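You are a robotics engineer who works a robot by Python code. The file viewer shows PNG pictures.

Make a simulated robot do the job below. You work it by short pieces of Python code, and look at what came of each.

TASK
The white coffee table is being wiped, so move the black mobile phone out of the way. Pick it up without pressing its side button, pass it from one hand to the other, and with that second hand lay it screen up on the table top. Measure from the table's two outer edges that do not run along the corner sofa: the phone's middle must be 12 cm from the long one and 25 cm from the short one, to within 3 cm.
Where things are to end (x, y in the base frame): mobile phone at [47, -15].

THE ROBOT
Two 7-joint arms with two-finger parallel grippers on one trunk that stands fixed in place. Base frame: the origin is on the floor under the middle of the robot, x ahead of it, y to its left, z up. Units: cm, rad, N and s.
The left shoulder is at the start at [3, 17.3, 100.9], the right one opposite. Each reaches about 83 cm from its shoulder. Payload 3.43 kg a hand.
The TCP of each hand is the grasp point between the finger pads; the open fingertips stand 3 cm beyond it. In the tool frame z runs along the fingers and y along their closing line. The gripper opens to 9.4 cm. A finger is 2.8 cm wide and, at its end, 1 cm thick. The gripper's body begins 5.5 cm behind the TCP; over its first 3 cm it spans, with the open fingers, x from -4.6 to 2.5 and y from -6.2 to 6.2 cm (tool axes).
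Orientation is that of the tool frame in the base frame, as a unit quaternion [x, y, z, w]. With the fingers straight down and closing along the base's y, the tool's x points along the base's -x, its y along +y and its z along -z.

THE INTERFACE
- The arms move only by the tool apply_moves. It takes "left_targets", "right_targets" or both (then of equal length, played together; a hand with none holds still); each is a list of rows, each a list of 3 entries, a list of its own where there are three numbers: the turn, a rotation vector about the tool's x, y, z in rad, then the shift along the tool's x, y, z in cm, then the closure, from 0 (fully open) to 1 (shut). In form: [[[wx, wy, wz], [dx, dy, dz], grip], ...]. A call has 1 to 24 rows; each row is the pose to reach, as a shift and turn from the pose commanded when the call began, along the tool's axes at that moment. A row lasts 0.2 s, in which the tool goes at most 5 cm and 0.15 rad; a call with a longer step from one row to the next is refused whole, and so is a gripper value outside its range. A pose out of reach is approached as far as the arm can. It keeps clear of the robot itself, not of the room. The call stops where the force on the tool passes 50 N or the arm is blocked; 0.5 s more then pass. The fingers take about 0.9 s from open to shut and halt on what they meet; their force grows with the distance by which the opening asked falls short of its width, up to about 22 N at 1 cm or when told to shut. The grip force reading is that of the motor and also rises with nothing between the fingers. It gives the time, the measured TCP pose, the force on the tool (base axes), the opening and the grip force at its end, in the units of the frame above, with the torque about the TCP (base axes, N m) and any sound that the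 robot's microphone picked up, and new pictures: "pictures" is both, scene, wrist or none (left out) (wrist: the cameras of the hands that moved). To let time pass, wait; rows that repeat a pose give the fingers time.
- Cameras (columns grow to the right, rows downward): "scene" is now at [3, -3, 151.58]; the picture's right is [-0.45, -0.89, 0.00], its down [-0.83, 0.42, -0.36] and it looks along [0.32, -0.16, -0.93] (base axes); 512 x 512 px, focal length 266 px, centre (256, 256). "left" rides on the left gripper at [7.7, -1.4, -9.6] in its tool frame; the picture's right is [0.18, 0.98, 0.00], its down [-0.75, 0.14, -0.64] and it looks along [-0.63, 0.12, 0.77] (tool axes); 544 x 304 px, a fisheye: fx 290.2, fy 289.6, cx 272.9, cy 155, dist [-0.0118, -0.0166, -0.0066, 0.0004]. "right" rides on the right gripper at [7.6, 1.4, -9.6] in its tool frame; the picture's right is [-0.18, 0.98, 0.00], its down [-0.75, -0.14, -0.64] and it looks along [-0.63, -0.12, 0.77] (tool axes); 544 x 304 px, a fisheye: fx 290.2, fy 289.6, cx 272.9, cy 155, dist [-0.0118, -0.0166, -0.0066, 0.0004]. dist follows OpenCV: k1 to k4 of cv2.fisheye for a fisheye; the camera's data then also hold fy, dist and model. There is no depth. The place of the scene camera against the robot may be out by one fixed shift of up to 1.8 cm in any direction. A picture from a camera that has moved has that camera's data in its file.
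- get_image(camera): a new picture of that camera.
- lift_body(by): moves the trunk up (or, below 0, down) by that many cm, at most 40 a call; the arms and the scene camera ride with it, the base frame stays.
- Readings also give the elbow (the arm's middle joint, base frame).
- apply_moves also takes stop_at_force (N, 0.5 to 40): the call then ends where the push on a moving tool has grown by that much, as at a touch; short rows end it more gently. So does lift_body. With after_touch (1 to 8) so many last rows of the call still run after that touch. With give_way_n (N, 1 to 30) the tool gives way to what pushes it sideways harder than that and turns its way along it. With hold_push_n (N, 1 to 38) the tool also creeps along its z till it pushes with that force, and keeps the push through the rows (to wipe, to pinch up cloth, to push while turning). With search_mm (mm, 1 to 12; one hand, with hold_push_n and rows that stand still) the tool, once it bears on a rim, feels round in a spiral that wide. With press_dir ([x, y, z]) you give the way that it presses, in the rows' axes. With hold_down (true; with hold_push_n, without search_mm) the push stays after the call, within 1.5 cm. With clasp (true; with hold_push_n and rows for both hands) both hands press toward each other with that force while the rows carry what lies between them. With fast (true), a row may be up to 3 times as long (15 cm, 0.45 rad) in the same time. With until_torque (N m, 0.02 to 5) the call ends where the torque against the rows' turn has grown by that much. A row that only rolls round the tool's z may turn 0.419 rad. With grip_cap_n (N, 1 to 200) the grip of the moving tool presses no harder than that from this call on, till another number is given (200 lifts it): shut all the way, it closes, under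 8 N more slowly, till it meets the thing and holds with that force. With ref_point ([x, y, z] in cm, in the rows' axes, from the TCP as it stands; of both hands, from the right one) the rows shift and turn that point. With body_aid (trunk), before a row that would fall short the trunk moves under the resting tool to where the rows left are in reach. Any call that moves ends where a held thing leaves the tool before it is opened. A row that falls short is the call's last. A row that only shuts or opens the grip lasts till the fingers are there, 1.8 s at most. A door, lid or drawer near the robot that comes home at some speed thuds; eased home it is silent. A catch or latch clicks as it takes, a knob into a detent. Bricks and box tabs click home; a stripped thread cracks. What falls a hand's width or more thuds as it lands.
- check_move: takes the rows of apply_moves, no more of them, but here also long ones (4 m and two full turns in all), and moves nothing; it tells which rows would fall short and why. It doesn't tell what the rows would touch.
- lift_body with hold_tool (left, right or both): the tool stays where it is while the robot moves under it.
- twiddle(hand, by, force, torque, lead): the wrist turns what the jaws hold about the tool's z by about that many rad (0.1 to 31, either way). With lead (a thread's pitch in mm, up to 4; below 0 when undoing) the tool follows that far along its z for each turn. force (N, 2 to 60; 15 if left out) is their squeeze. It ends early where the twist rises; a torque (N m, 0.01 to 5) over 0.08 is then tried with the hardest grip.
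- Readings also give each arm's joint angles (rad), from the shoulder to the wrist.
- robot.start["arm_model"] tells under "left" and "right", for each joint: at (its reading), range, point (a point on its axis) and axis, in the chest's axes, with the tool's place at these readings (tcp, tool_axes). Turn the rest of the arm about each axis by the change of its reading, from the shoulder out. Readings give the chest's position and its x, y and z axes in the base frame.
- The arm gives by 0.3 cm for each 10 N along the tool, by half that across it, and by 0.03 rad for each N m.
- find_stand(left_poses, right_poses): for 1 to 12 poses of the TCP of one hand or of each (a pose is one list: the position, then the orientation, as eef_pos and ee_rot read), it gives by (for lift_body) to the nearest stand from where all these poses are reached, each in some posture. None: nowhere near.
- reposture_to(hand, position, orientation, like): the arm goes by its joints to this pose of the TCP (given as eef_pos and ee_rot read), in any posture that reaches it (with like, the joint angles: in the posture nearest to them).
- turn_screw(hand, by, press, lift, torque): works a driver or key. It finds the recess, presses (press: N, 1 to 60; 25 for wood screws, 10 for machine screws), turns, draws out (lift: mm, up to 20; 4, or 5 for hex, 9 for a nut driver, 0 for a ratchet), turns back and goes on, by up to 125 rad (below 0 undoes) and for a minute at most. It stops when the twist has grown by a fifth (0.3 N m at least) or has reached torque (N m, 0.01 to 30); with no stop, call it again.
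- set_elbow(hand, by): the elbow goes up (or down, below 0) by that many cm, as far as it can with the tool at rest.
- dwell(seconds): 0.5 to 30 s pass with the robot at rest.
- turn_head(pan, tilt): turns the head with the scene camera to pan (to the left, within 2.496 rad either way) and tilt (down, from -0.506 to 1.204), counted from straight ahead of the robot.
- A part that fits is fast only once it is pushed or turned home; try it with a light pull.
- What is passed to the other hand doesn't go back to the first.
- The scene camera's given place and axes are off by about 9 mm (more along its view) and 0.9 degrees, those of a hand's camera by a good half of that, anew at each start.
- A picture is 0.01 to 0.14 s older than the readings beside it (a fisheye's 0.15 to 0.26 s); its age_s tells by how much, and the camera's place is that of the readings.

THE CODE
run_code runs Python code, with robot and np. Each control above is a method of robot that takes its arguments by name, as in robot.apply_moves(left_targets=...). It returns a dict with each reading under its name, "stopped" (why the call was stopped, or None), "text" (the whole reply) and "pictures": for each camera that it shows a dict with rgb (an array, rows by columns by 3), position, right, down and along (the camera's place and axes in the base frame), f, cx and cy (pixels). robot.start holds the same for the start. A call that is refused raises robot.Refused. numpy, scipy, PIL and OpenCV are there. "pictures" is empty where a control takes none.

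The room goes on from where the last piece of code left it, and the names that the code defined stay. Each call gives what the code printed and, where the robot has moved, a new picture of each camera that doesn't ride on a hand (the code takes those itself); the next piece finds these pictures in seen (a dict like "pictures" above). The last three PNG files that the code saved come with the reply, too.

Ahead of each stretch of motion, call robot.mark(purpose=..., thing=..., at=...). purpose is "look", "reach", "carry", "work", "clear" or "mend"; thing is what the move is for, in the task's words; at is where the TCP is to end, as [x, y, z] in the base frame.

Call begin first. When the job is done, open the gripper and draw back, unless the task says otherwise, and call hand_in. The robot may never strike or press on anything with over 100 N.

Request:
begin()

```text
The code runs in /workdir/runs/start0.
t: 0.0
left_eef_pos: [51.89, 0.96, 68.37]
left_ee_rot: [0.001, 1.0, 0.0, 0.0]
left_contact_force: [0.9, 0.6, -0.4]
left_torque: [-0.01, 0.01, 0.01]
left_width: 9.41
left_grip_force: 0.1
left_joint angles: [-0.379, 1.271, -0.241, 1.349, -0.176, 0.642, 0.442]
left_elbow: [32.8, 9.16, 110.43]
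right_eef_pos: [29.37, -36.1, 67.48]
right_ee_rot: [0.0, 1.0, 0.0, 0.0]
right_contact_force: [0.2, 0.0, 0.1]
right_torque: [-0.01, -0.04, -0.02]
right_width: 9.41
right_grip_force: 0.0
right_joint angles: [0.34, 0.757, -0.414, 2.187, -0.112, 0.033, -0.508]
right_elbow: [25.42, -33.88, 117.62]
trunk travel left (down, up): [-12.6, 28.4]
chest position: [0.05, 0.01, 100.9]
chest axes: [[1.0, 0.0, 0.0], [0.0, 1.0, 0.0], [0.0, 0.0, 1.0]]
head pan, tilt: [-0.464, 1.201]
at 0 s; pictures: scene
```

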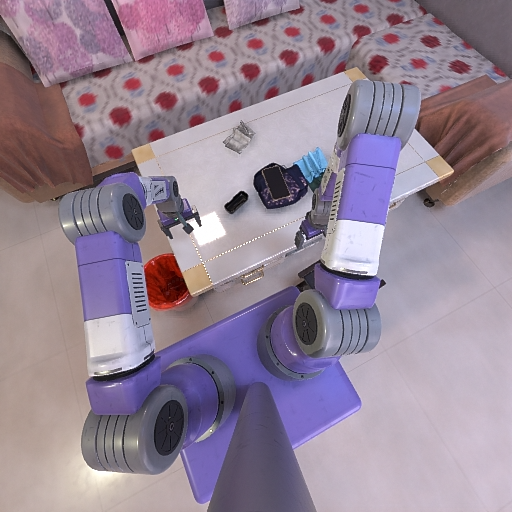

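```python
from PIL import Image
import cv2, json
print(robot.start.keys())
print(robot.start['arm_model'])
s=robot.get_image(camera='scene')
print(s['text'])
P=s['pictures']['scene']
print({k:v for k,v in P.items() if k!='rgb'})
im=Image.fromarray(P['rgb'])
im.crop((110,50,470,330)).resize((1440,1120),Image.LANCZOS).save('s0.png')
P0=P
for c in ['left','right']:
    r=robot.get_image(camera=c)
    Q=r['pictures'][c]
    print({k:v for k,v in Q.items() if k!='rgb'})
    Image.fromarray(Q['rgb']).resize((1088,608),Image.LANCZOS).save(c+'0.png')
    globals()[c+'P0']=Q
```

```text
dict_keys(['stopped', 'text', 't', 'left_eef_pos', 'left_ee_rot', 'left_contact_force', 'left_torque', 'left_width', 'left_grip_force', 'left_joint angles', 'left_elbow', 'right_eef_pos', 'right_ee_rot', 'right_contact_force', 'right_torque', 'right_width', 'right_grip_force', 'right_joint angles', 'right_elbow', 'trunk travel left (down, up)', 'chest position', 'chest axes', 'head pan, tilt', 'pictures', 'arm_model'])
{'left': {'at': [-0.37821, 1.27043, -0.24033, 1.34896, -0.1761, 0.64193, 0.4407], 'range': [[-2.25147, 2.25147], [-1.46608, 2.05949], [-2.56563, 2.56563], [0.03491, 2.56563], [-2.86234, 2.86234], [-2.00713, 2.00713], [-3.00197, 3.00197]], 'point': [[3.0, 11.92, -14.85], [3.0, 17.34, 0.0], [11.59, 15.12, 3.86], [32.88, 9.19, 9.62], [40.83, 6.12, 4.09], [51.79, 0.95, -12.12], [51.79, 0.96, -19.12]], 'axis': [[0.0, 0.3429, 0.9394], [0.3692, 0.873, -0.3187], [-0.8878, 0.2299, -0.3988], [0.2932, 0.9503, -0.1048], [-0.5415, 0.2554, 0.8009], [0.4266, 0.9044, 0.0], [0.0, 0.0, 1.0]], 'slides': [False, False, False, False, False, False, False], 'tcp': [51.79, 0.96, -32.62], 'tool_axes': [[-1.0, 0.0, 0.0], [0.0, 1.0, 0.0], [0.0, 0.0, -1.0]]}, 'right': {'at': [0.34104, 0.75695, -0.41329, 2.1862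, -0.1117, 0.03334, -0.50859], 'range': [[-2.25147, 2.25147], [-1.46608, 2.05949], [-2.56563, 2.56563], [0.03491, 2.56563], [-2.86234, 2.86234], [-2.00713, 2.00713], [-3.00197, 3.00197]], 'point': [[3.0, -11.92, -14.85], [3.0, -17.34, 0.0], [9.26, -21.84, 5.84], [25.62, -33.57, 16.65], [28.78, -35.79, 7.25], [29.36, -36.13, -12.98], [29.36, -36.13, -19.98]], 'axis': [[0.0, 0.3429, -0.9394], [0.3344, 0.8853, 0.3232], [0.6472, -0.465, 0.6041], [0.5814, 0.8136, 0.0033], [0.0289, -0.0166, -0.9995], [0.4871, 0.8734, -0.0004], [-0.0002, -0.0003, -1.0]], 'slides': [False, False, False, False, False, False, False], 'tcp': [29.36, -36.14, -33.48], 'tool_axes': [[-1.0, 0.0001, 0.0002], [0.0001, 1.0, -0.0003], [-0.0002, -0.0003, -1.0]]}}
taken
{'position': array([  3.  ,  -3.  , 151.58]), 'right': array([-0.4473, -0.8944,  0.    ]), 'down': array([-0.8336,  0.4169, -0.3624]), 'along': array([ 0.3241, -0.1621, -0.932 ]), 'f': 266.2, 'cx': 256.0, 'cy': 256.0, 'age_s': 0.033}
{'position': array([44.12, -0.54, 77.8 ]), 'right': array([-1.839e-01,  9.829e-01,  5.000e-04]), 'down': array([0.7538, 0.1407, 0.6419]), 'along': array([ 0.6308,  0.1185, -0.7668]), 'f': 290.2, 'cx': 272.9, 'cy': 155.0, 'fy': 289.6, 'dist': array([-0.0118, -0.0166, -0.0066,  0.0004]), 'model': 'fisheye', 'age_s': 0.206}
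{'position': array([ 21.85, -34.62,  77.14]), 'right': array([ 1.844e-01,  9.829e-01, -7.000e-04]), 'down': array([ 0.753 , -0.1408,  0.6427]), 'along': array([ 0.6316, -0.119 , -0.7661]), 'f': 290.2, 'cx': 272.9, 'cy': 155.0, 'fy': 289.6, 'dist': array([-0.0118, -0.0166, -0.0066,  0.0004]), 'model': 'fisheye', 'age_s': 0.218}
at 0 s; pictures: s0.png, left0.png, right0.png
```

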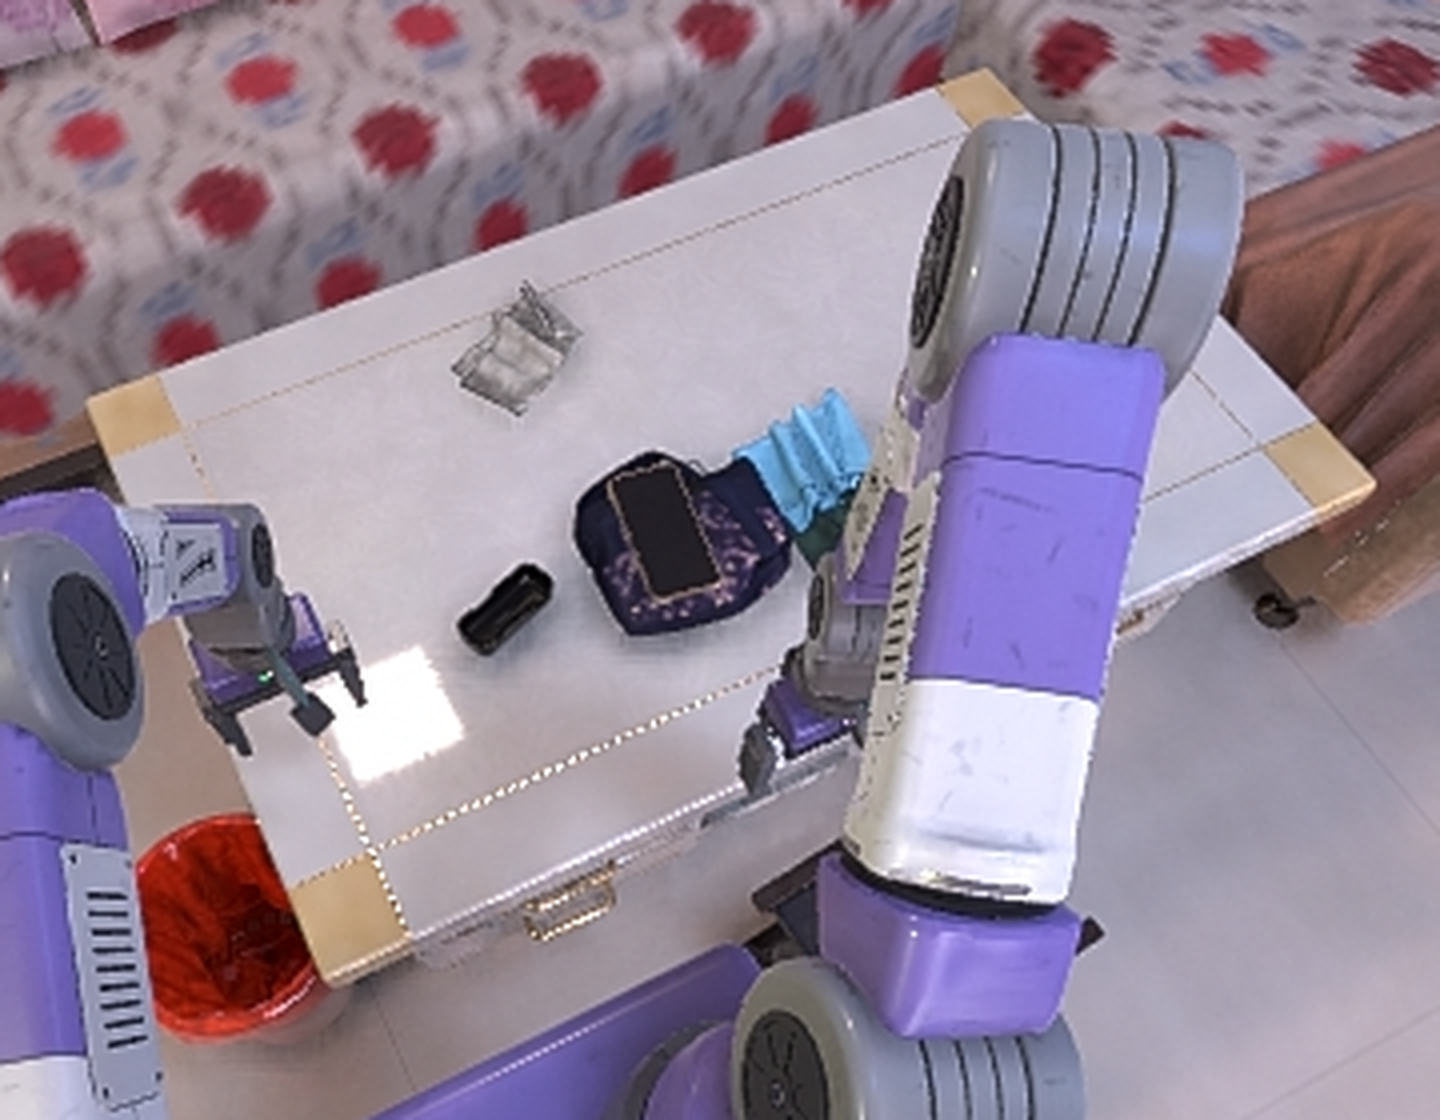

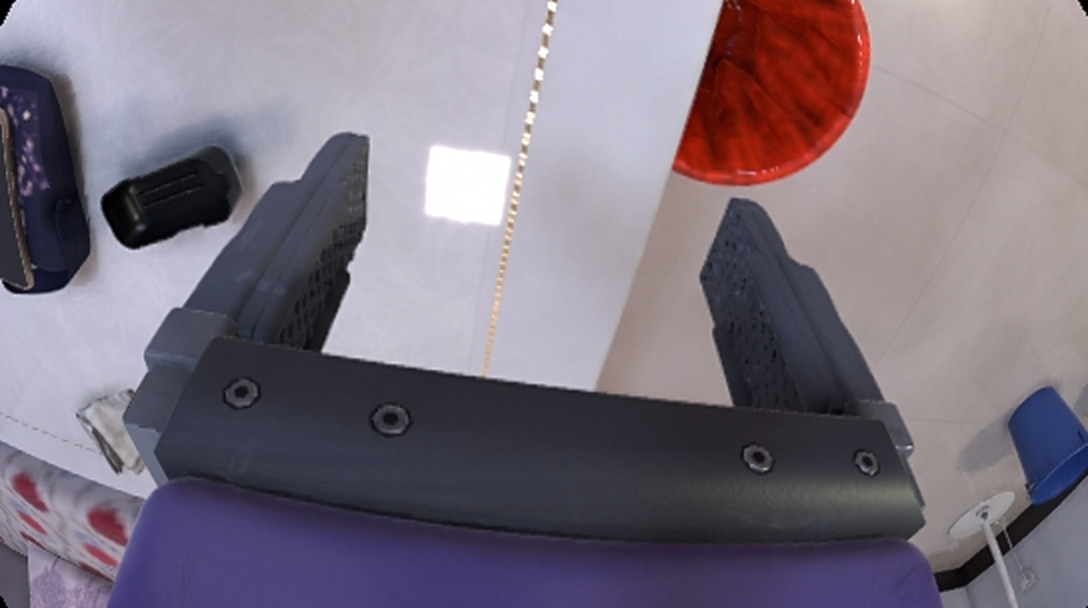

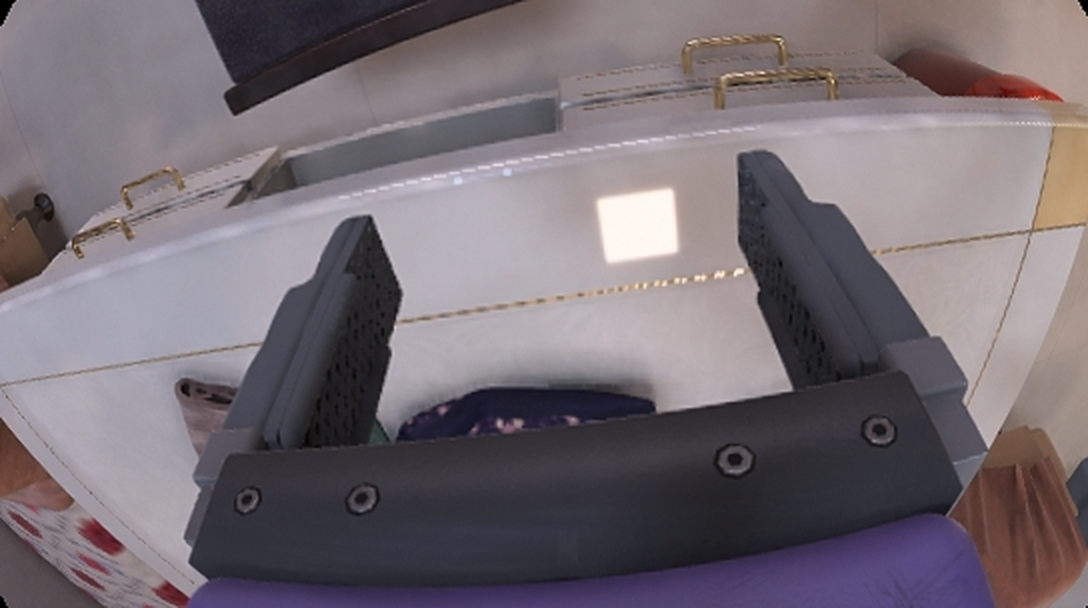

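```python
from scipy.spatial.transform import Rotation as Rot
def ray(P,u,v):
    if P.get('model')=='fisheye':
        K=np.array([[P['f'],0,P['cx']],[0,P['fy'],P['cy']],[0,0,1]])
        x=(u-P['cx'])/P['f'];y=(v-P['cy'])/P['fy'];td=np.hypot(x,y);k=P['dist']
        t=td
        for i in range(30):
            t=td/(1+k[0]*t**2+k[1]*t**4+k[2]*t**6+k[3]*t**8)
        d=np.array([x/td*np.sin(t),y/td*np.sin(t),np.cos(t)]) if td>1e-9 else np.array([0,0,1.])
    else:
        d=np.array([(u-P['cx'])/P['f'],(v-P['cy'])/P['f'],1.])
    w=d[0]*P['right']+d[1]*P['down']+d[2]*P['along']
    return w/np.linalg.norm(w)
def onz(P,u,v,z):
    r=ray(P,u,v);return P['position']+r*(z-P['position'][2])/r[2]
def proj(P,X):
    d=np.array(X,float)-P['position'];c=np.array([d@P['right'],d@P['down'],d@P['along']])
    if P.get('model')=='fisheye':
        r=np.hypot(c[0],c[1]);t=np.arctan2(r,c[2]);k=P['dist']
        td=t*(1+k[0]*t**2+k[1]*t**4+k[2]*t**6+k[3]*t**8)
        return np.array([P['cx']+P['f']*td*c[0]/r,P['cy']+P['fy']*td*c[1]/r])
    return np.array([P['cx']+P['f']*c[0]/c[2],P['cy']+P['f']*c[1]/c[2]])
def tri(obs):
    A=np.zeros((3,3));b=np.zeros(3)
    for P,u,v in obs:
        r=ray(P,u,v);M=np.eye(3)-np.outer(r,r);A+=M;b+=M@P['position']
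    X=np.linalg.solve(A,b)
    return X,[np.linalg.norm(np.cross(X-P['position'],ray(P,u,v))) for P,u,v in obs]
def zoom(P,box,k,name,gamma=1.0):
    a=P['rgb']
    if gamma!=1: a=(255*(a/255.)**gamma).astype(np.uint8)
    im=Image.fromarray(a).crop(box);im.resize((im.width*k,im.height*k),Image.BICUBIC).save(name)
np.set_printoptions(precision=2,suppress=True)
zoom(P0,(215,140,335,230),10,'a.png',0.6)
zoom(leftP0,(0,10,140,170),7,'b.png',0.6)
zoom(P0,(120,130,260,310),6,'c.png')
# gold corner inner point
S=lambda x,y:(110+x/4-0.5,50+y/4-0.5)
print(tri([(P0,*S(372,852)),(rightP0,1031/2,231/2)]))
for z in (40,45,50):
    print(z,[onz(P0,*S(*p),z) for p in [(328,985),(87,402),(985,68),(1376,485),(372,852)]])
```

```text
(array([45.9 ,  0.24, 47.6 ]), [np.float64(0.5797486842275652), np.float64(0.5797486842275855)])
40 [array([37.85, 10.22, 40.  ]), array([125.62,   9.9 ,  40.  ]), array([ 127.14, -134.45,   40.  ]), array([  38.45, -134.17,   40.  ]), array([49.68,  0.3 , 40.  ])]
45 [array([36.29,  9.63, 45.  ]), array([120.13,   9.32,  45.  ]), array([ 121.58, -128.56,   45.  ]), array([  36.86, -128.29,   45.  ]), array([47.59,  0.15, 45.  ])]
50 [array([34.73,  9.04, 50.  ]), array([114.63,   8.74,  50.  ]), array([ 116.02, -122.67,   50.  ]), array([  35.27, -122.41,   50.  ]), array([45.5 ,  0.01, 50.  ])]
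at 0 s; pictures: a.png, b.png, c.png
```

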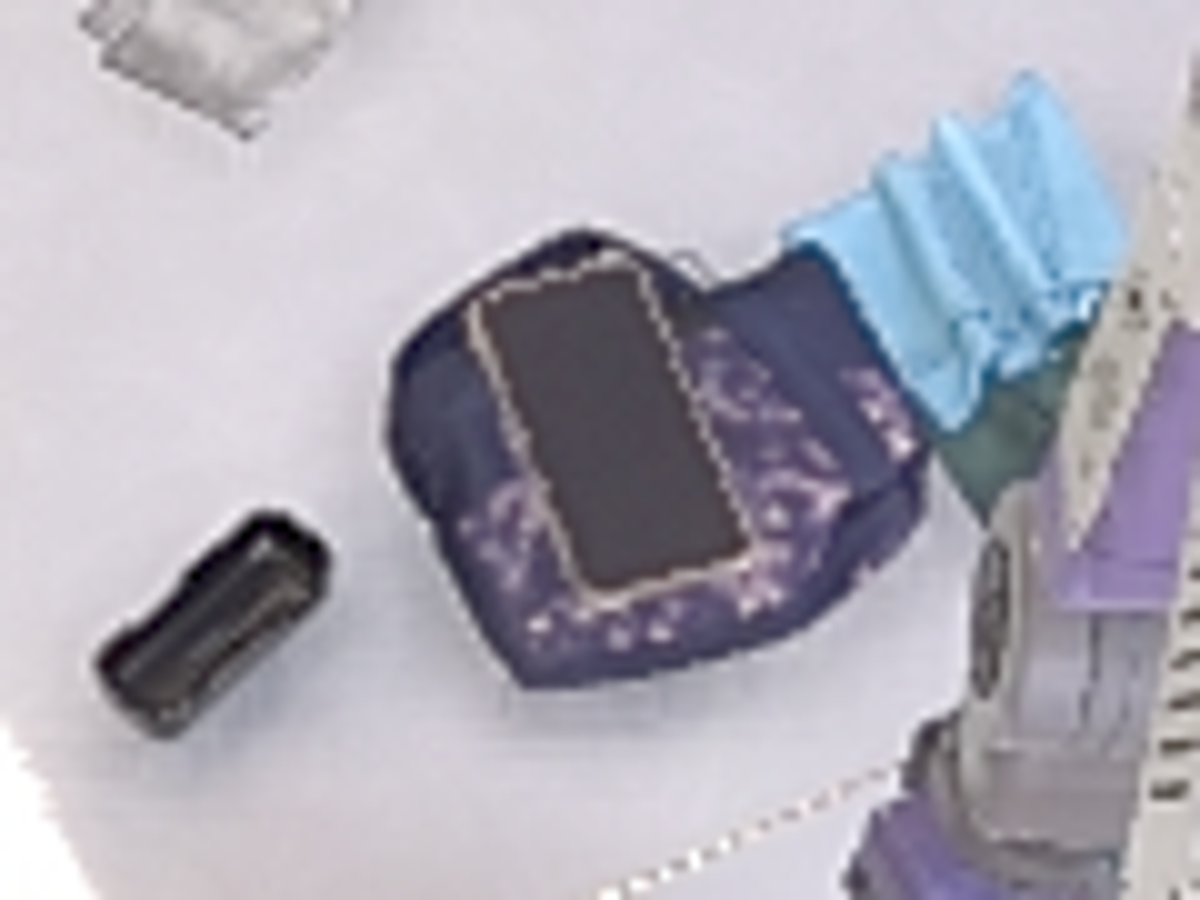

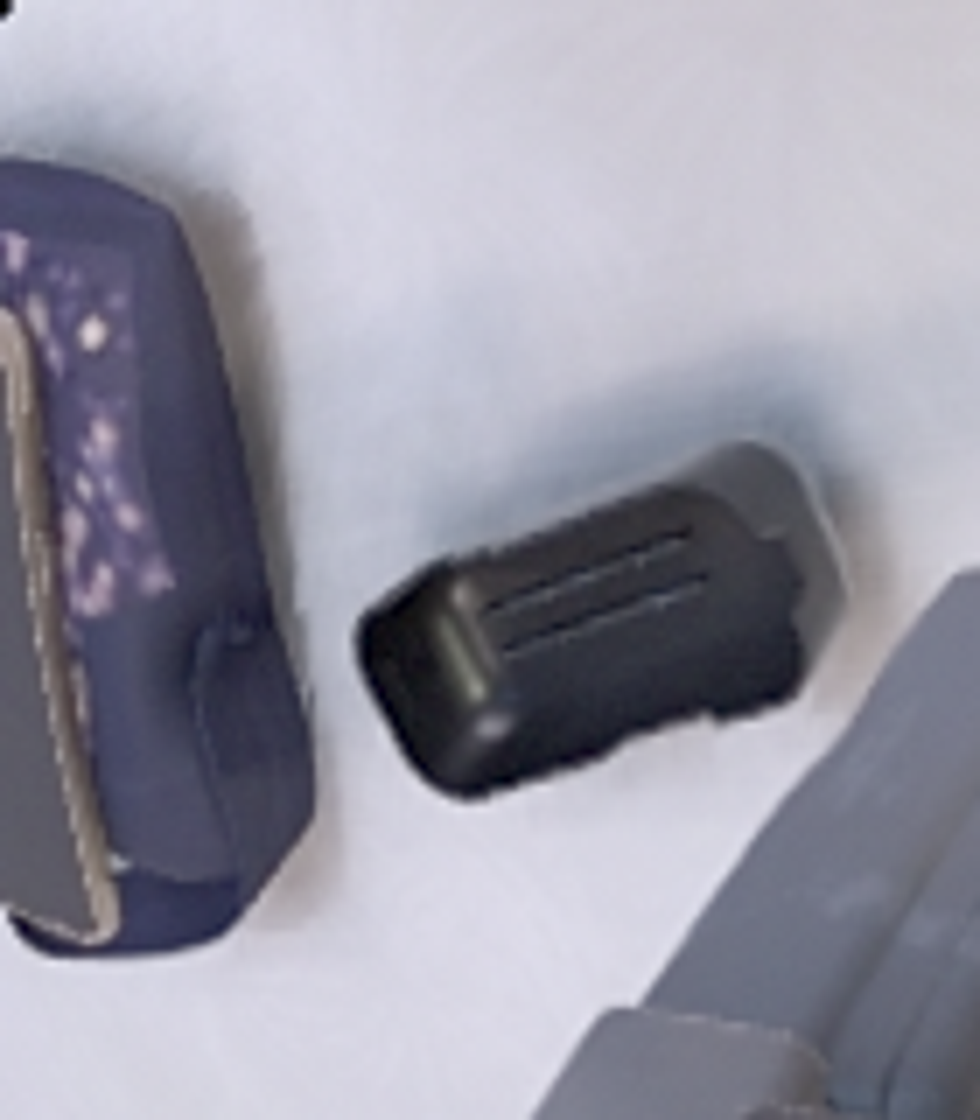

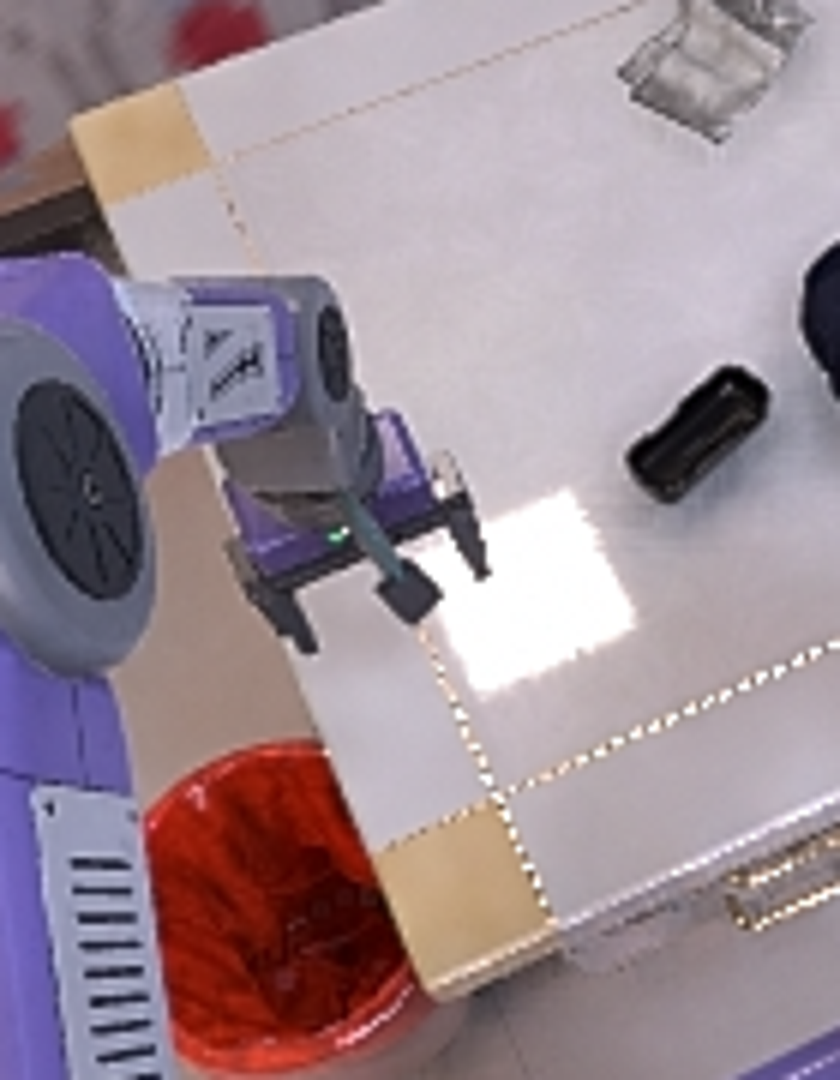

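```python
A=lambda x,y:(215+x/10-0.5,140+y/10-0.5)
B=lambda x,y:(0+x/7-0.5,10+y/7-0.5)
print('near-left',tri([(P0,*A(587,603)),(leftP0,*B(10,318))]))
print('far-left',tri([(P0,*A(472,303)),(leftP0,*B(100,938))]))
print('spot',tri([(P0,*A(540,625)),(leftP0,*B(92,330))]))
print('black top',tri([(P0,*A(275,550)),(leftP0,*B(420,670))]))
print('black bottom',tri([(P0,*A(165,738)),(leftP0,*B(760,445))]))
for z in (52,54,56,58):
    c=np.array([onz(P0,*A(*p),z) for p in [(466,298),(632,248),(759,560),(585,609)]])
    print(z,c,c.mean(0),np.linalg.norm(c-np.roll(c,1,0),axis=1))
# table edge & gold line in the wrist cams
for z in (45,46,47,48,49):
    print(z,'L edge',onz(leftP0,722/2,0,z),onz(leftP0,596/2,388/2,z),'L line',onz(leftP0,551/2,5/2,z),onz(leftP0,486/2,372/2,z))
    print('   R corner',onz(rightP0,1031/2,231/2,z),'line',onz(rightP0,740/2,271/2,z),onz(rightP0,400/2,322/2,z),onz(rightP0,10/2,383/2,z), onz(rightP0,985/2,415/2,z))
print(robot.start['text'])
```

```text
near-left (array([ 57.38, -39.18,  49.86]), [np.float64(1.4545586590201474), np.float64(1.4545586590201387)])
far-left (array([ 75.12, -42.82,  49.14]), [np.float64(1.1522507205547168), np.float64(1.1522507205547259)])
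spot (array([ 58.22, -37.29,  48.54]), [np.float64(1.2798039624087179), np.float64(1.2798039624087079)])
black top (array([ 67.27, -28.82,  47.66]), [np.float64(1.6178995148802555), np.float64(1.6178995148802382)])
black bottom (array([ 62.22, -20.35,  45.42]), [np.float64(1.317074894185706), np.float64(1.3170748941857104)])
52 [[ 74.82 -41.54  52.  ]
 [ 73.91 -49.71  52.  ]
 [ 56.42 -46.65  52.  ]
 [ 57.62 -38.62  52.  ]] [ 65.69 -44.13  52.  ] [17.45  8.22 17.76  8.12]
54 [[ 73.37 -40.76  54.  ]
 [ 72.49 -48.77  54.  ]
 [ 55.34 -45.77  54.  ]
 [ 56.52 -37.9   54.  ]] [ 64.43 -43.3   54.  ] [17.1   8.06 17.41  7.96]
56 [[ 71.93 -39.99  56.  ]
 [ 71.06 -47.83  56.  ]
 [ 54.27 -44.9   56.  ]
 [ 55.42 -37.19  56.  ]] [ 63.17 -42.48  56.  ] [16.75  7.89 17.05  7.79]
58 [[ 70.49 -39.22  58.  ]
 [ 69.64 -46.9   58.  ]
 [ 53.2  -44.02  58.  ]
 [ 54.32 -36.47  58.  ]] [ 61.91 -41.65  58.  ] [16.4   7.73 16.69  7.63]
45 L edge [46.88 10.08 45.  ] [78.74 10.24 45.  ] L line [49.52  0.78 45.  ] [78.5   0.95 45.  ]
   R corner [47.28  3.22 45.  ] line [ 47.32 -25.36  45.  ] [ 47.49 -50.62  45.  ] [  47.73 -111.79   45.  ] [73.53  7.83 45.  ]
46 L edge [46.8   9.76 46.  ] [77.68  9.91 46.  ] L line [49.36  0.74 46.  ] [77.45  0.9  46.  ]
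   R corner [46.49  2.04 46.  ] line [ 46.53 -25.65  46.  ] [ 46.69 -50.12  46.  ] [  46.93 -109.39   46.  ] [71.92  6.51 46.  ]
47 L edge [46.71  9.43 47.  ] [76.63  9.59 47.  ] L line [49.2  0.7 47. ] [76.4   0.86 47.  ]
   R corner [45.7   0.86 47.  ] line [ 45.74 -25.94  47.  ] [ 45.9  -49.62  47.  ] [  46.12 -106.98   47.  ] [70.31  5.19 47.  ]
48 L edge [46.63  9.11 48.  ] [75.57  9.26 48.  ] L line [49.03  0.66 48.  ] [75.36  0.81 48.  ]
   R corner [44.91 -0.31 48.  ] line [ 44.94 -26.23  48.  ] [ 45.1  -49.13  48.  ] [  45.32 -104.58   48.  ] [68.71  3.87 48.  ]
49 L edge [46.54  8.79 49.  ] [74.52  8.93 49.  ] L line [48.87  0.62 49.  ] [74.31  0.77 49.  ]
   R corner [44.11 -1.49 49.  ] line [ 44.15 -26.51  49.  ] [ 44.3  -48.63  49.  ] [  44.51 -102.18   49.  ] [67.1   2.55 49.  ]
t: 0.0
left_eef_pos: [51.89, 0.96, 68.37]
left_ee_rot: [0.001, 1.0, 0.0, 0.0]
left_contact_force: [0.9, 0.6, -0.4]
left_torque: [-0.01, 0.01, 0.01]
left_width: 9.41
left_grip_force: 0.1
left_joint angles: [-0.379, 1.271, -0.241, 1.349, -0.176, 0.642, 0.442]
left_elbow: [32.8, 9.16, 110.43]
right_eef_pos: [29.37, -36.1, 67.48]
right_ee_rot: [0.0, 1.0, 0.0, 0.0]
right_contact_force: [0.2, 0.0, 0.1]
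right_torque: [-0.01, -0.04, -0.02]
right_width: 9.41
right_grip_force: 0.0
right_joint angles: [0.34, 0.757, -0.414, 2.187, -0.112, 0.033, -0.508]
right_elbow: [25.42, -33.88, 117.62]
trunk travel left (down, up): [-12.6, 28.4]
chest position: [0.05, 0.01, 100.9]
chest axes: [[1.0, 0.0, 0.0], [0.0, 1.0, 0.0], [0.0, 0.0, 1.0]]
head pan, tilt: [-0.464, 1.201]
at 0 s; pictures: none, as the robot has not moved
```

```python
def shot(c,n=6):
    L=[robot.get_image(camera=c)['pictures'][c] for i in range(n)]
    Q=dict(L[-1]);Q['rgb']=np.mean([l['rgb'].astype(float) for l in L],0).round().astype(np.uint8);return Q
L1=shot('left');S1=shot('scene');R1=shot('right')
zoom(L1,(0,45,40,155),10,'b.png',0.6)
zoom(S1,(250,155,300,210),18,'a.png',0.6)
def ori(yaw,tilt):
    # fingers lean towards heading yaw (deg) by tilt (deg); camera on the trailing side
    R0=Rot.from_quat([0,1,0,0])
    return Rot.from_euler('z',yaw,degrees=True)*Rot.from_euler('y',-tilt,degrees=True)*R0
print(ori(0,20).as_matrix())
def pose(p,R): return list(map(float,p))+list(map(float,R.as_quat()))
for p,y,t in [((55,-42,66),-10,20),((60,-43,55),-10,20),((60,-43,55),-10,25),((62,-43,53),-10,20),((68,-44,55),-10,20),((45,-18,66),90,20),((45,-18,66),70,20)]:
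    print(p,y,t,robot.find_stand(right_poses=[pose(p,ori(y,t))])['text'])
for p,y,t in [((45,-10,66),-90,20),((47,-10,50),-90,20),((44,-11,50),-45,20),((47,-10,50),-110,20)]:
    print(p,y,t,robot.find_stand(left_poses=[pose(p,ori(y,t))])['text'])
```

```text
[[-0.94  0.    0.34]
 [ 0.    1.    0.  ]
 [-0.34  0.   -0.94]]
(55, -42, 66) -10 20 by: -10.0
(60, -43, 55) -10 20 by: -10.0
(60, -43, 55) -10 25 by: -10.0
(62, -43, 53) -10 20 by: None
(68, -44, 55) -10 20 by: None
(45, -18, 66) 90 20 by: 0.0
(45, -18, 66) 70 20 by: 0.0
(45, -10, 66) -90 20 by: 0.0
(47, -10, 50) -90 20 by: -10.0
(44, -11, 50) -45 20 by: -10.0
(47, -10, 50) -110 20 by: -10.0
at 0 s; pictures: scene, b.png, a.png
```

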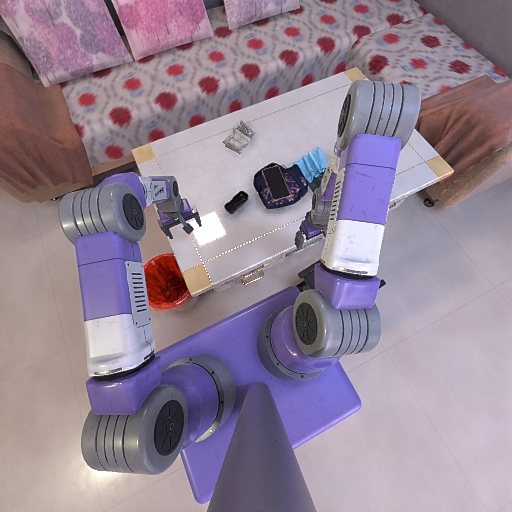

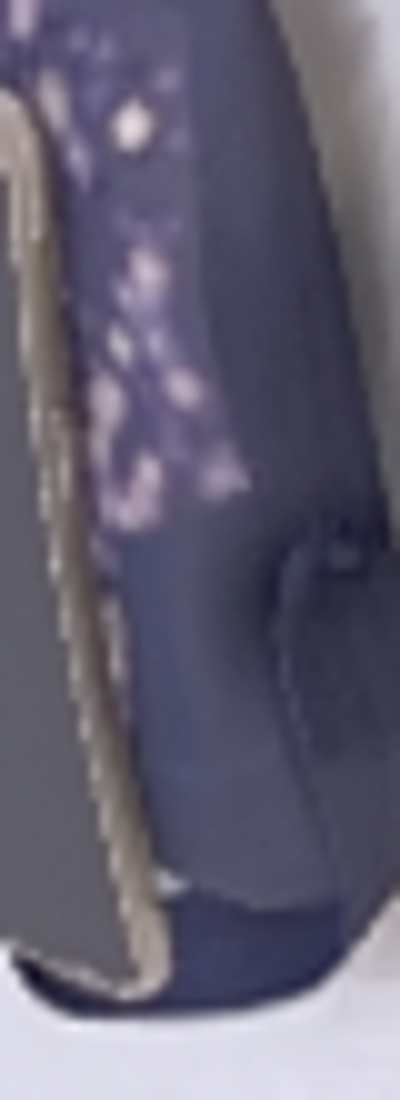

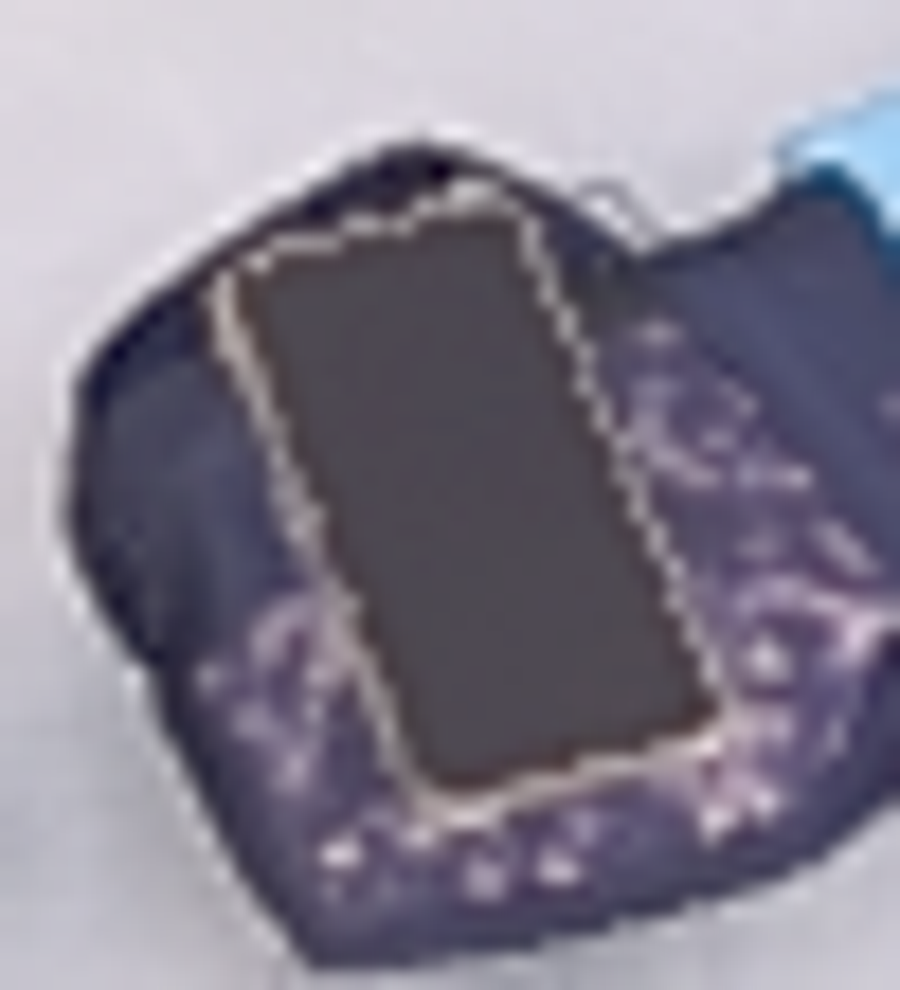

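```python
B2=lambda x,y:(0+x/10-0.5,45+y/10-0.5)
for z in (50,52,54):
    print(z,[onz(L1,*B2(*p),z) for p in [(0,92),(45,238),(68,412),(130,998)]])
a=L1['rgb'][50:110,0:24].astype(float)
a=np.clip((a-10)/110,0,1)**0.8*255
Image.fromarray(a.astype(np.uint8)).resize((24*18,60*18),Image.BICUBIC).save('b.png')
AM=robot.start['arm_model']
def fk(h,q,chest):
    m=AM[h];R=Rot.identity();t=np.zeros(3);pts=[]
    for i in range(7):
        p=np.array(m['point'][i]);ax=np.array(m['axis'][i]);ax/=np.linalg.norm(ax)
        r=Rot.from_rotvec(ax*(q[i]-m['at'][i]))
        pts.append(R.apply(p)+t+chest)
        t=t+R.apply(p-r.apply(p));R=R*r
    return R.apply(m['tcp'])+t+chest,R*Rot.from_matrix(np.array(m['tool_axes']).T),np.array(pts)
for h in ('left','right'):
    m=AM[h]
    for e in (0.035,0.3,0.5,0.7,0.9,1.1,1.35):
        q=list(m['at']);q[3]=e;p,R,pts=fk(h,q,np.zeros(3));print(h,e,np.linalg.norm(pts[5]-pts[1]).round(1))
sh=np.array([3,-17.34,100.9-12])
for p,y,t in [((55,-42,66),-10,20),((60,-43,55),-10,20),((62,-43,53),-10,20),((64,-43,53),-10,30),((64,-43,53),-10,35),((64,-43,53),-10,40),((68,-44,55),-10,40)]:
    w=np.array(p)-ori(y,t).apply([0,0,20.5]);print(p,t,np.linalg.norm(w-sh).round(1),robot.find_stand(right_poses=[pose(p,ori(y,t))])['text'])
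```

```text
50 [array([ 55.54, -38.21,  50.  ]), array([ 58.01, -37.54,  50.  ]), array([ 61.  , -37.88,  50.  ]), array([ 72.96, -41.57,  50.  ])]
52 [array([ 54.72, -35.5 ,  52.  ]), array([ 57.01, -34.87,  52.  ]), array([ 59.78, -35.19,  52.  ]), array([ 70.88, -38.62,  52.  ])]
54 [array([ 53.9 , -32.79,  54.  ]), array([ 56.01, -32.21,  54.  ]), array([ 58.57, -32.51,  54.  ]), array([ 68.81, -35.66,  54.  ])]
left 0.035 62.1
left 0.3 62.4
left 0.5 61.8
left 0.7 60.7
left 0.9 58.9
left 1.1 56.6
left 1.35 52.9
right 0.035 62.1
right 0.3 62.4
right 0.5 61.8
right 0.7 60.7
right 0.9 58.9
right 1.1 56.6
right 1.35 52.9
(55, -42, 66) 20 51.0 by: -10.0
(60, -43, 55) 20 57.6 by: -10.0
(62, -43, 53) 20 59.9 by: None
(64, -43, 53) 30 59.1 by: None
(64, -43, 53) 35 58.0 by: -10.0
(64, -43, 53) 40 57.1 by: -10.0
(68, -44, 55) 40 60.3 by: None
at 0 s; pictures: scene, b.png
```

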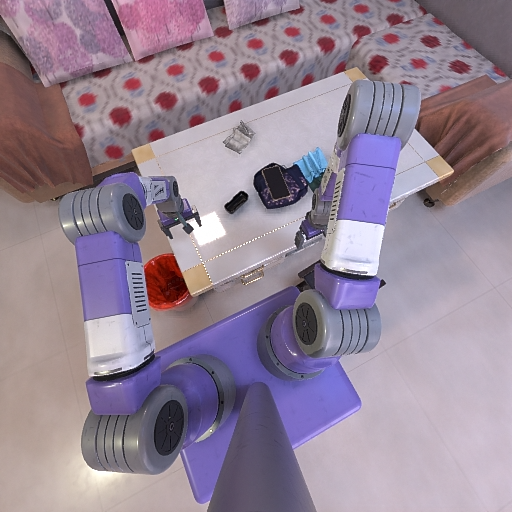

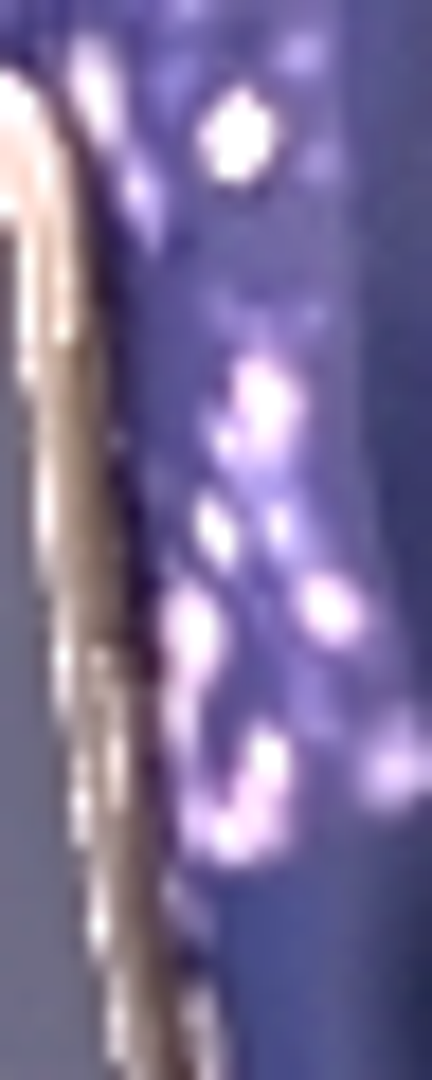

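```python
from scipy.spatial.transform import Slerp
from scipy.interpolate import CubicSpline
last=robot.start
def cur(h): return np.array(last[h+'_eef_pos'],float),Rot.from_quat(last[h+'_ee_rot'])
def rows_for(h,way,g,n,ease=True):
    p0,R0=cur(h)
    ps=[p0]+[np.array(w[0],float) for w in way];Rs=[R0]+[w[1] for w in way]
    d=[max(np.linalg.norm(ps[i+1]-ps[i])/5,(Rs[i].inv()*Rs[i+1]).magnitude()/0.15,1e-4) for i in range(len(way))]
    s=np.r_[0,np.cumsum(d)];s/=s[-1]
    cs=CubicSpline(s,ps,bc_type='natural');sl=Slerp(s,Rot.concatenate(Rs))
    out=[]
    for k in range(1,n+1):
        u=k/n
        if ease: u=0.5*u+0.5*(3*u*u-2*u**3)
        u=min(u,1.0)
        out.append([(R0.inv()*sl(u)).as_rotvec().tolist(),R0.inv().apply(cs(u)-p0).tolist(),float(g)])
    return out
def go(**k):
    global last
    last=robot.apply_moves(**k);print(last['text']);return last
robot.mark(purpose='reach',thing='black mobile phone',at=[63,-43,52.5])
last=robot.lift_body(by=-12,hold_tool='both');print(last['text'])
rows=rows_for('right',[((52.5,-41.2,61),ori(-10,15))],0,9)
print(robot.check_move(right_targets=rows)['text'])
```

```text
t: 2.4
left_eef_pos: [51.87, 0.94, 68.41]
left_ee_rot: [0.001, 1.0, 0.0, 0.0]
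left_contact_force: [0.1, -0.1, 0.1]
left_torque: [-0.02, 0.0, 0.0]
left_width: 9.41
left_grip_force: 0.2
left_joint angles: [-0.457, 1.018, -0.243, 1.433, -0.173, 0.824, 0.442]
left_elbow: [29.68, 10.93, 106.26]
right_eef_pos: [29.36, -36.07, 67.53]
right_ee_rot: [0.0, 1.0, 0.0, 0.0]
right_contact_force: [-0.2, 0.0, -0.6]
right_torque: [0.01, -0.02, 0.03]
right_width: 9.41
right_grip_force: 0.2
right_joint angles: [0.058, 0.398, -0.618, 2.281, -0.18, 0.328, -0.45]
right_elbow: [17.94, -30.11, 115.06]
trunk travel left (down, up): [-0.6, 40.4]
chest position: [0.07, 0.1, 89.24]
chest axes: [[1.0, 0.0, -0.0001], [0.0, 1.0, 0.0001], [0.0001, -0.0001, 1.0]]
head pan, tilt: [-0.464, 1.201]
every row is in reach
at 2 s; pictures: scene
```

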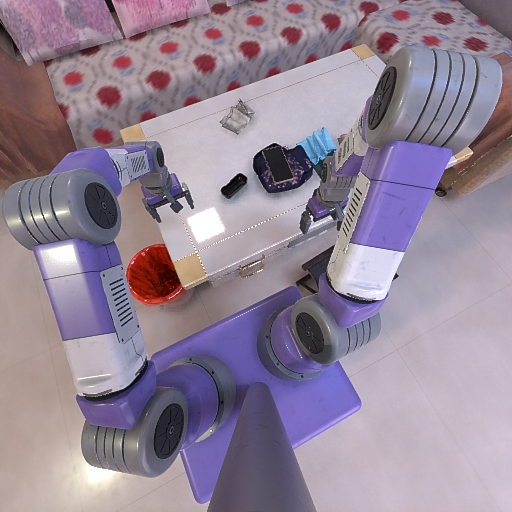

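```python
S2=shot('scene')
go(right_targets=rows)
R2=shot('right');T2=cur('right')
zoom(R2,(0,0,544,304),3,'a.png',0.7)
zoom(S2,(240,130,320,200),12,'b.png',0.6)
```

```text
t: 4.7
left_eef_pos: [51.87, 0.96, 68.38]
left_ee_rot: [0.001, 1.0, 0.0, 0.0]
left_contact_force: [-0.4, 0.0, 0.5]
left_torque: [0.02, 0.03, -0.04]
left_width: 9.41
left_grip_force: 0.1
left_joint angles: [-0.456, 1.019, -0.243, 1.433, -0.173, 0.822, 0.442]
left_elbow: [29.68, 10.93, 106.26]
right_eef_pos: [52.33, -41.16, 60.87]
right_ee_rot: [0.086, 0.987, -0.01, 0.132]
right_contact_force: [0.3, -0.2, 0.5]
right_torque: [-0.03, -0.05, 0.01]
right_width: 9.41
right_grip_force: 0.1
right_joint angles: [0.298, 0.892, -0.321, 1.482, 0.068, 0.377, -0.382]
right_elbow: [28.63, -31.75, 102.72]
right joints allow a turn about the tool's z of: [4.189, -3.491]
trunk travel left (down, up): [-0.6, 40.4]
chest position: [0.06, 0.1, 89.23]
chest axes: [[1.0, 0.0, 0.0001], [0.0, 1.0, 0.0], [-0.0001, 0.0, 1.0]]
head pan, tilt: [-0.464, 1.201]
at 5 s; pictures: scene, a.png, b.png
```

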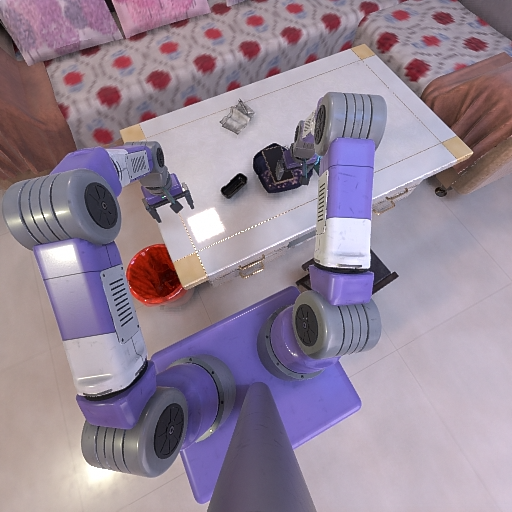

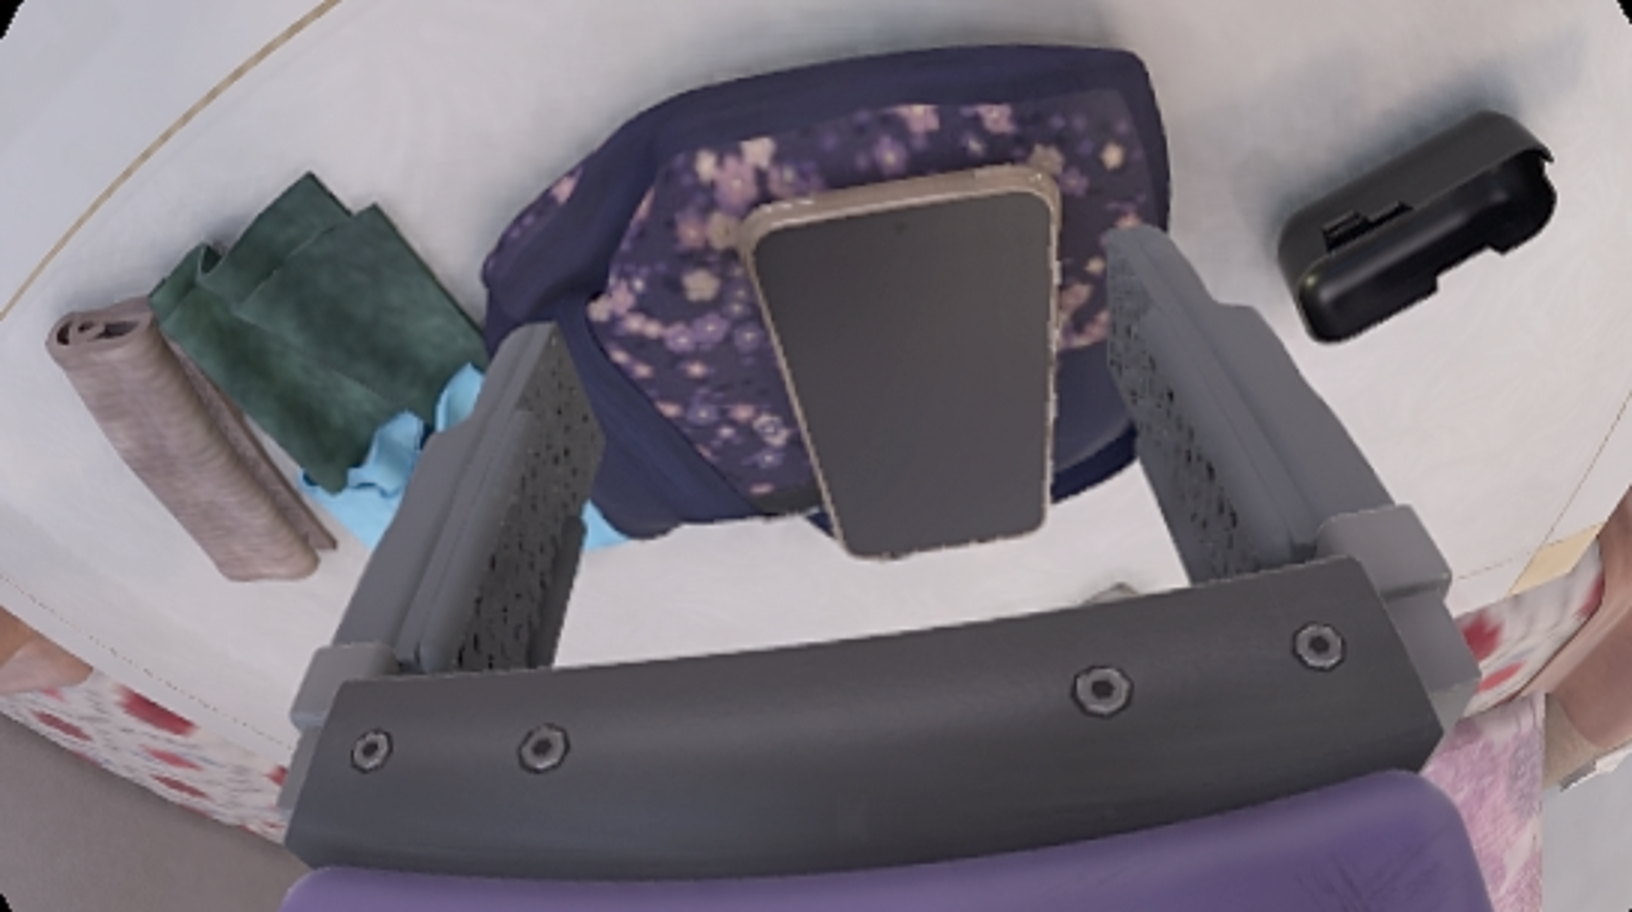

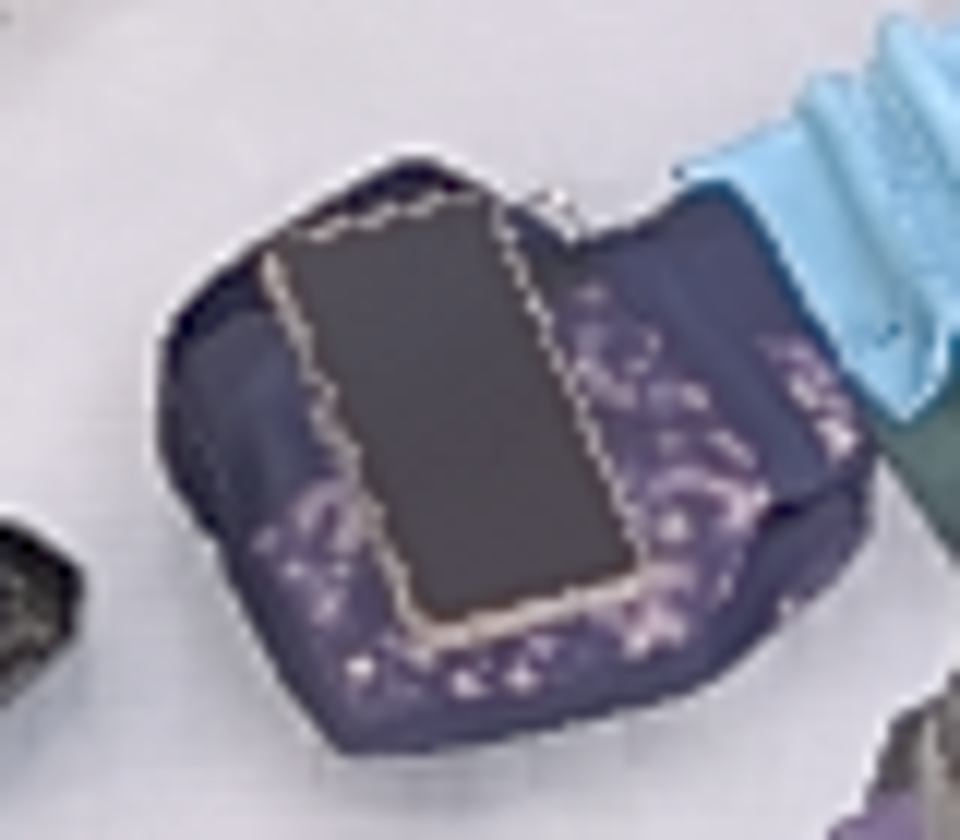

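```python
zoom(R2,(235,45,375,195),8,'a.png',0.7)
def projN(P,X):
    d=X-P['position'];c=np.stack([d@P['right'],d@P['down'],d@P['along']],-1)
    if P.get('model')=='fisheye':
        r=np.hypot(c[...,0],c[...,1]);t=np.arctan2(r,c[...,2]);k=P['dist']
        td=t*(1+k[0]*t**2+k[1]*t**4+k[2]*t**6+k[3]*t**8)
        return np.stack([P['cx']+P['f']*td*c[...,0]/r,P['cy']+P['fy']*td*c[...,1]/r],-1)
    return np.stack([P['cx']+P['f']*c[...,0]/c[...,2],P['cy']+P['f']*c[...,1]/c[...,2]],-1)
def rect(P,o,ex,ey,W,H,k,name,gamma=0.7,grid=True):
    xs=(np.arange(int(W*k))+.5)/k-W/2;ys=H/2-(np.arange(int(H*k))+.5)/k
    X=np.array(o)+xs[None,:,None]*np.array(ex)+ys[:,None,None]*np.array(ey)
    uv=projN(P,X).astype(np.float32)
    a=cv2.remap((255*(P['rgb']/255.)**gamma).astype(np.uint8),uv[...,0],uv[...,1],cv2.INTER_CUBIC)
    if grid:
        for i in range(-int(W/2),int(W/2)+1):
            x=int((i+W/2)*k);cv2.line(a,(x,0),(x,12),(0,255,0),1);cv2.putText(a,str(i),(x-8,28),0,0.5,(0,255,0),1)
            for j in range(-int(H/2),int(H/2)+1): cv2.circle(a,(x,int((H/2-j)*k)),1,(0,255,0),-1)
        for j in range(-int(H/2),int(H/2)+1):
            y=int((H/2-j)*k);cv2.putText(a,str(j),(4,y+5),0,0.5,(0,255,0),1)
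    Image.fromarray(a).save(name)
C3=lambda x,y:(x/3-0.5,y/3-0.5)
print('spot',tri([(R2,*C3(1114,155)),(L1,*B2(131,125))]))
print('spot',tri([(R2,*C3(1114,155)),(S1,*A(540,625))]))
print('far-left',tri([(R2,*C3(1042,528)),(L1,*B2(135,992))]))
for z in (49,50,51,52,53):
    c=np.array([onz(R2,*C3(*p),z) for p in [(1047,530),(852,562),(740,228),(1057,182)]])
    print(z,c.mean(0),np.linalg.norm(c-np.roll(c,1,0),axis=1),np.degrees(np.arctan2(*(c[0]-c[3])[1::-1])),np.degrees(np.arctan2(*(c[1]-c[2])[1::-1])))
for z in (46,47,48):
    print(z,'line',onz(R2,*C3(328,3),z),onz(R2,*C3(5,312),z),'far gold',onz(R2,*C3(1538,550),z))
yw=np.radians(-10)
rect(R2,(63.5,-42,51),(np.cos(yw),np.sin(yw),0),(-np.sin(yw),np.cos(yw),0),24,14,60,'b.png')
```

```text
spot (array([ 56.52, -34.3 ,  50.61]), [np.float64(0.5000648939862764), np.float64(0.5000648939862689)])
spot (array([ 55.61, -35.28,  54.03]), [np.float64(0.9833638341102733), np.float64(0.9833638341102877)])
far-left (array([ 71.14, -38.8 ,  52.18]), [np.float64(0.4542474993625003), np.float64(0.45424749936250763)])
49 [ 67.76 -41.8   49.  ] [19.43  9.05 19.9   9.01] -9.319475761082968 -9.428138372156665
50 [ 66.48 -41.6   50.  ] [18.42  8.58 18.87  8.55] -9.319475761082954 -9.428138372156651
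51 [ 65.2  -41.41  51.  ] [17.41  8.12 17.83  8.08] -9.319475761082936 -9.428138372156651
52 [ 63.93 -41.21  52.  ] [16.4   7.65 16.8   7.61] -9.31947576108297 -9.428138372156653
53 [ 62.65 -41.02  53.  ] [15.4   7.18 15.77  7.14] -9.319475761082954 -9.428138372156651
46 line [ 46.12 -52.77  46.  ] [ 46.07 -77.99  46.  ] far gold [109.64   3.28  46.  ]
47 line [ 45.99 -52.11  47.  ] [ 45.94 -76.2   47.  ] far gold [106.65   1.43  47.  ]
48 line [ 45.85 -51.45  48.  ] [ 45.81 -74.41  48.  ] far gold [103.67  -0.43  48.  ]
at 5 s; pictures: a.png, b.png
```

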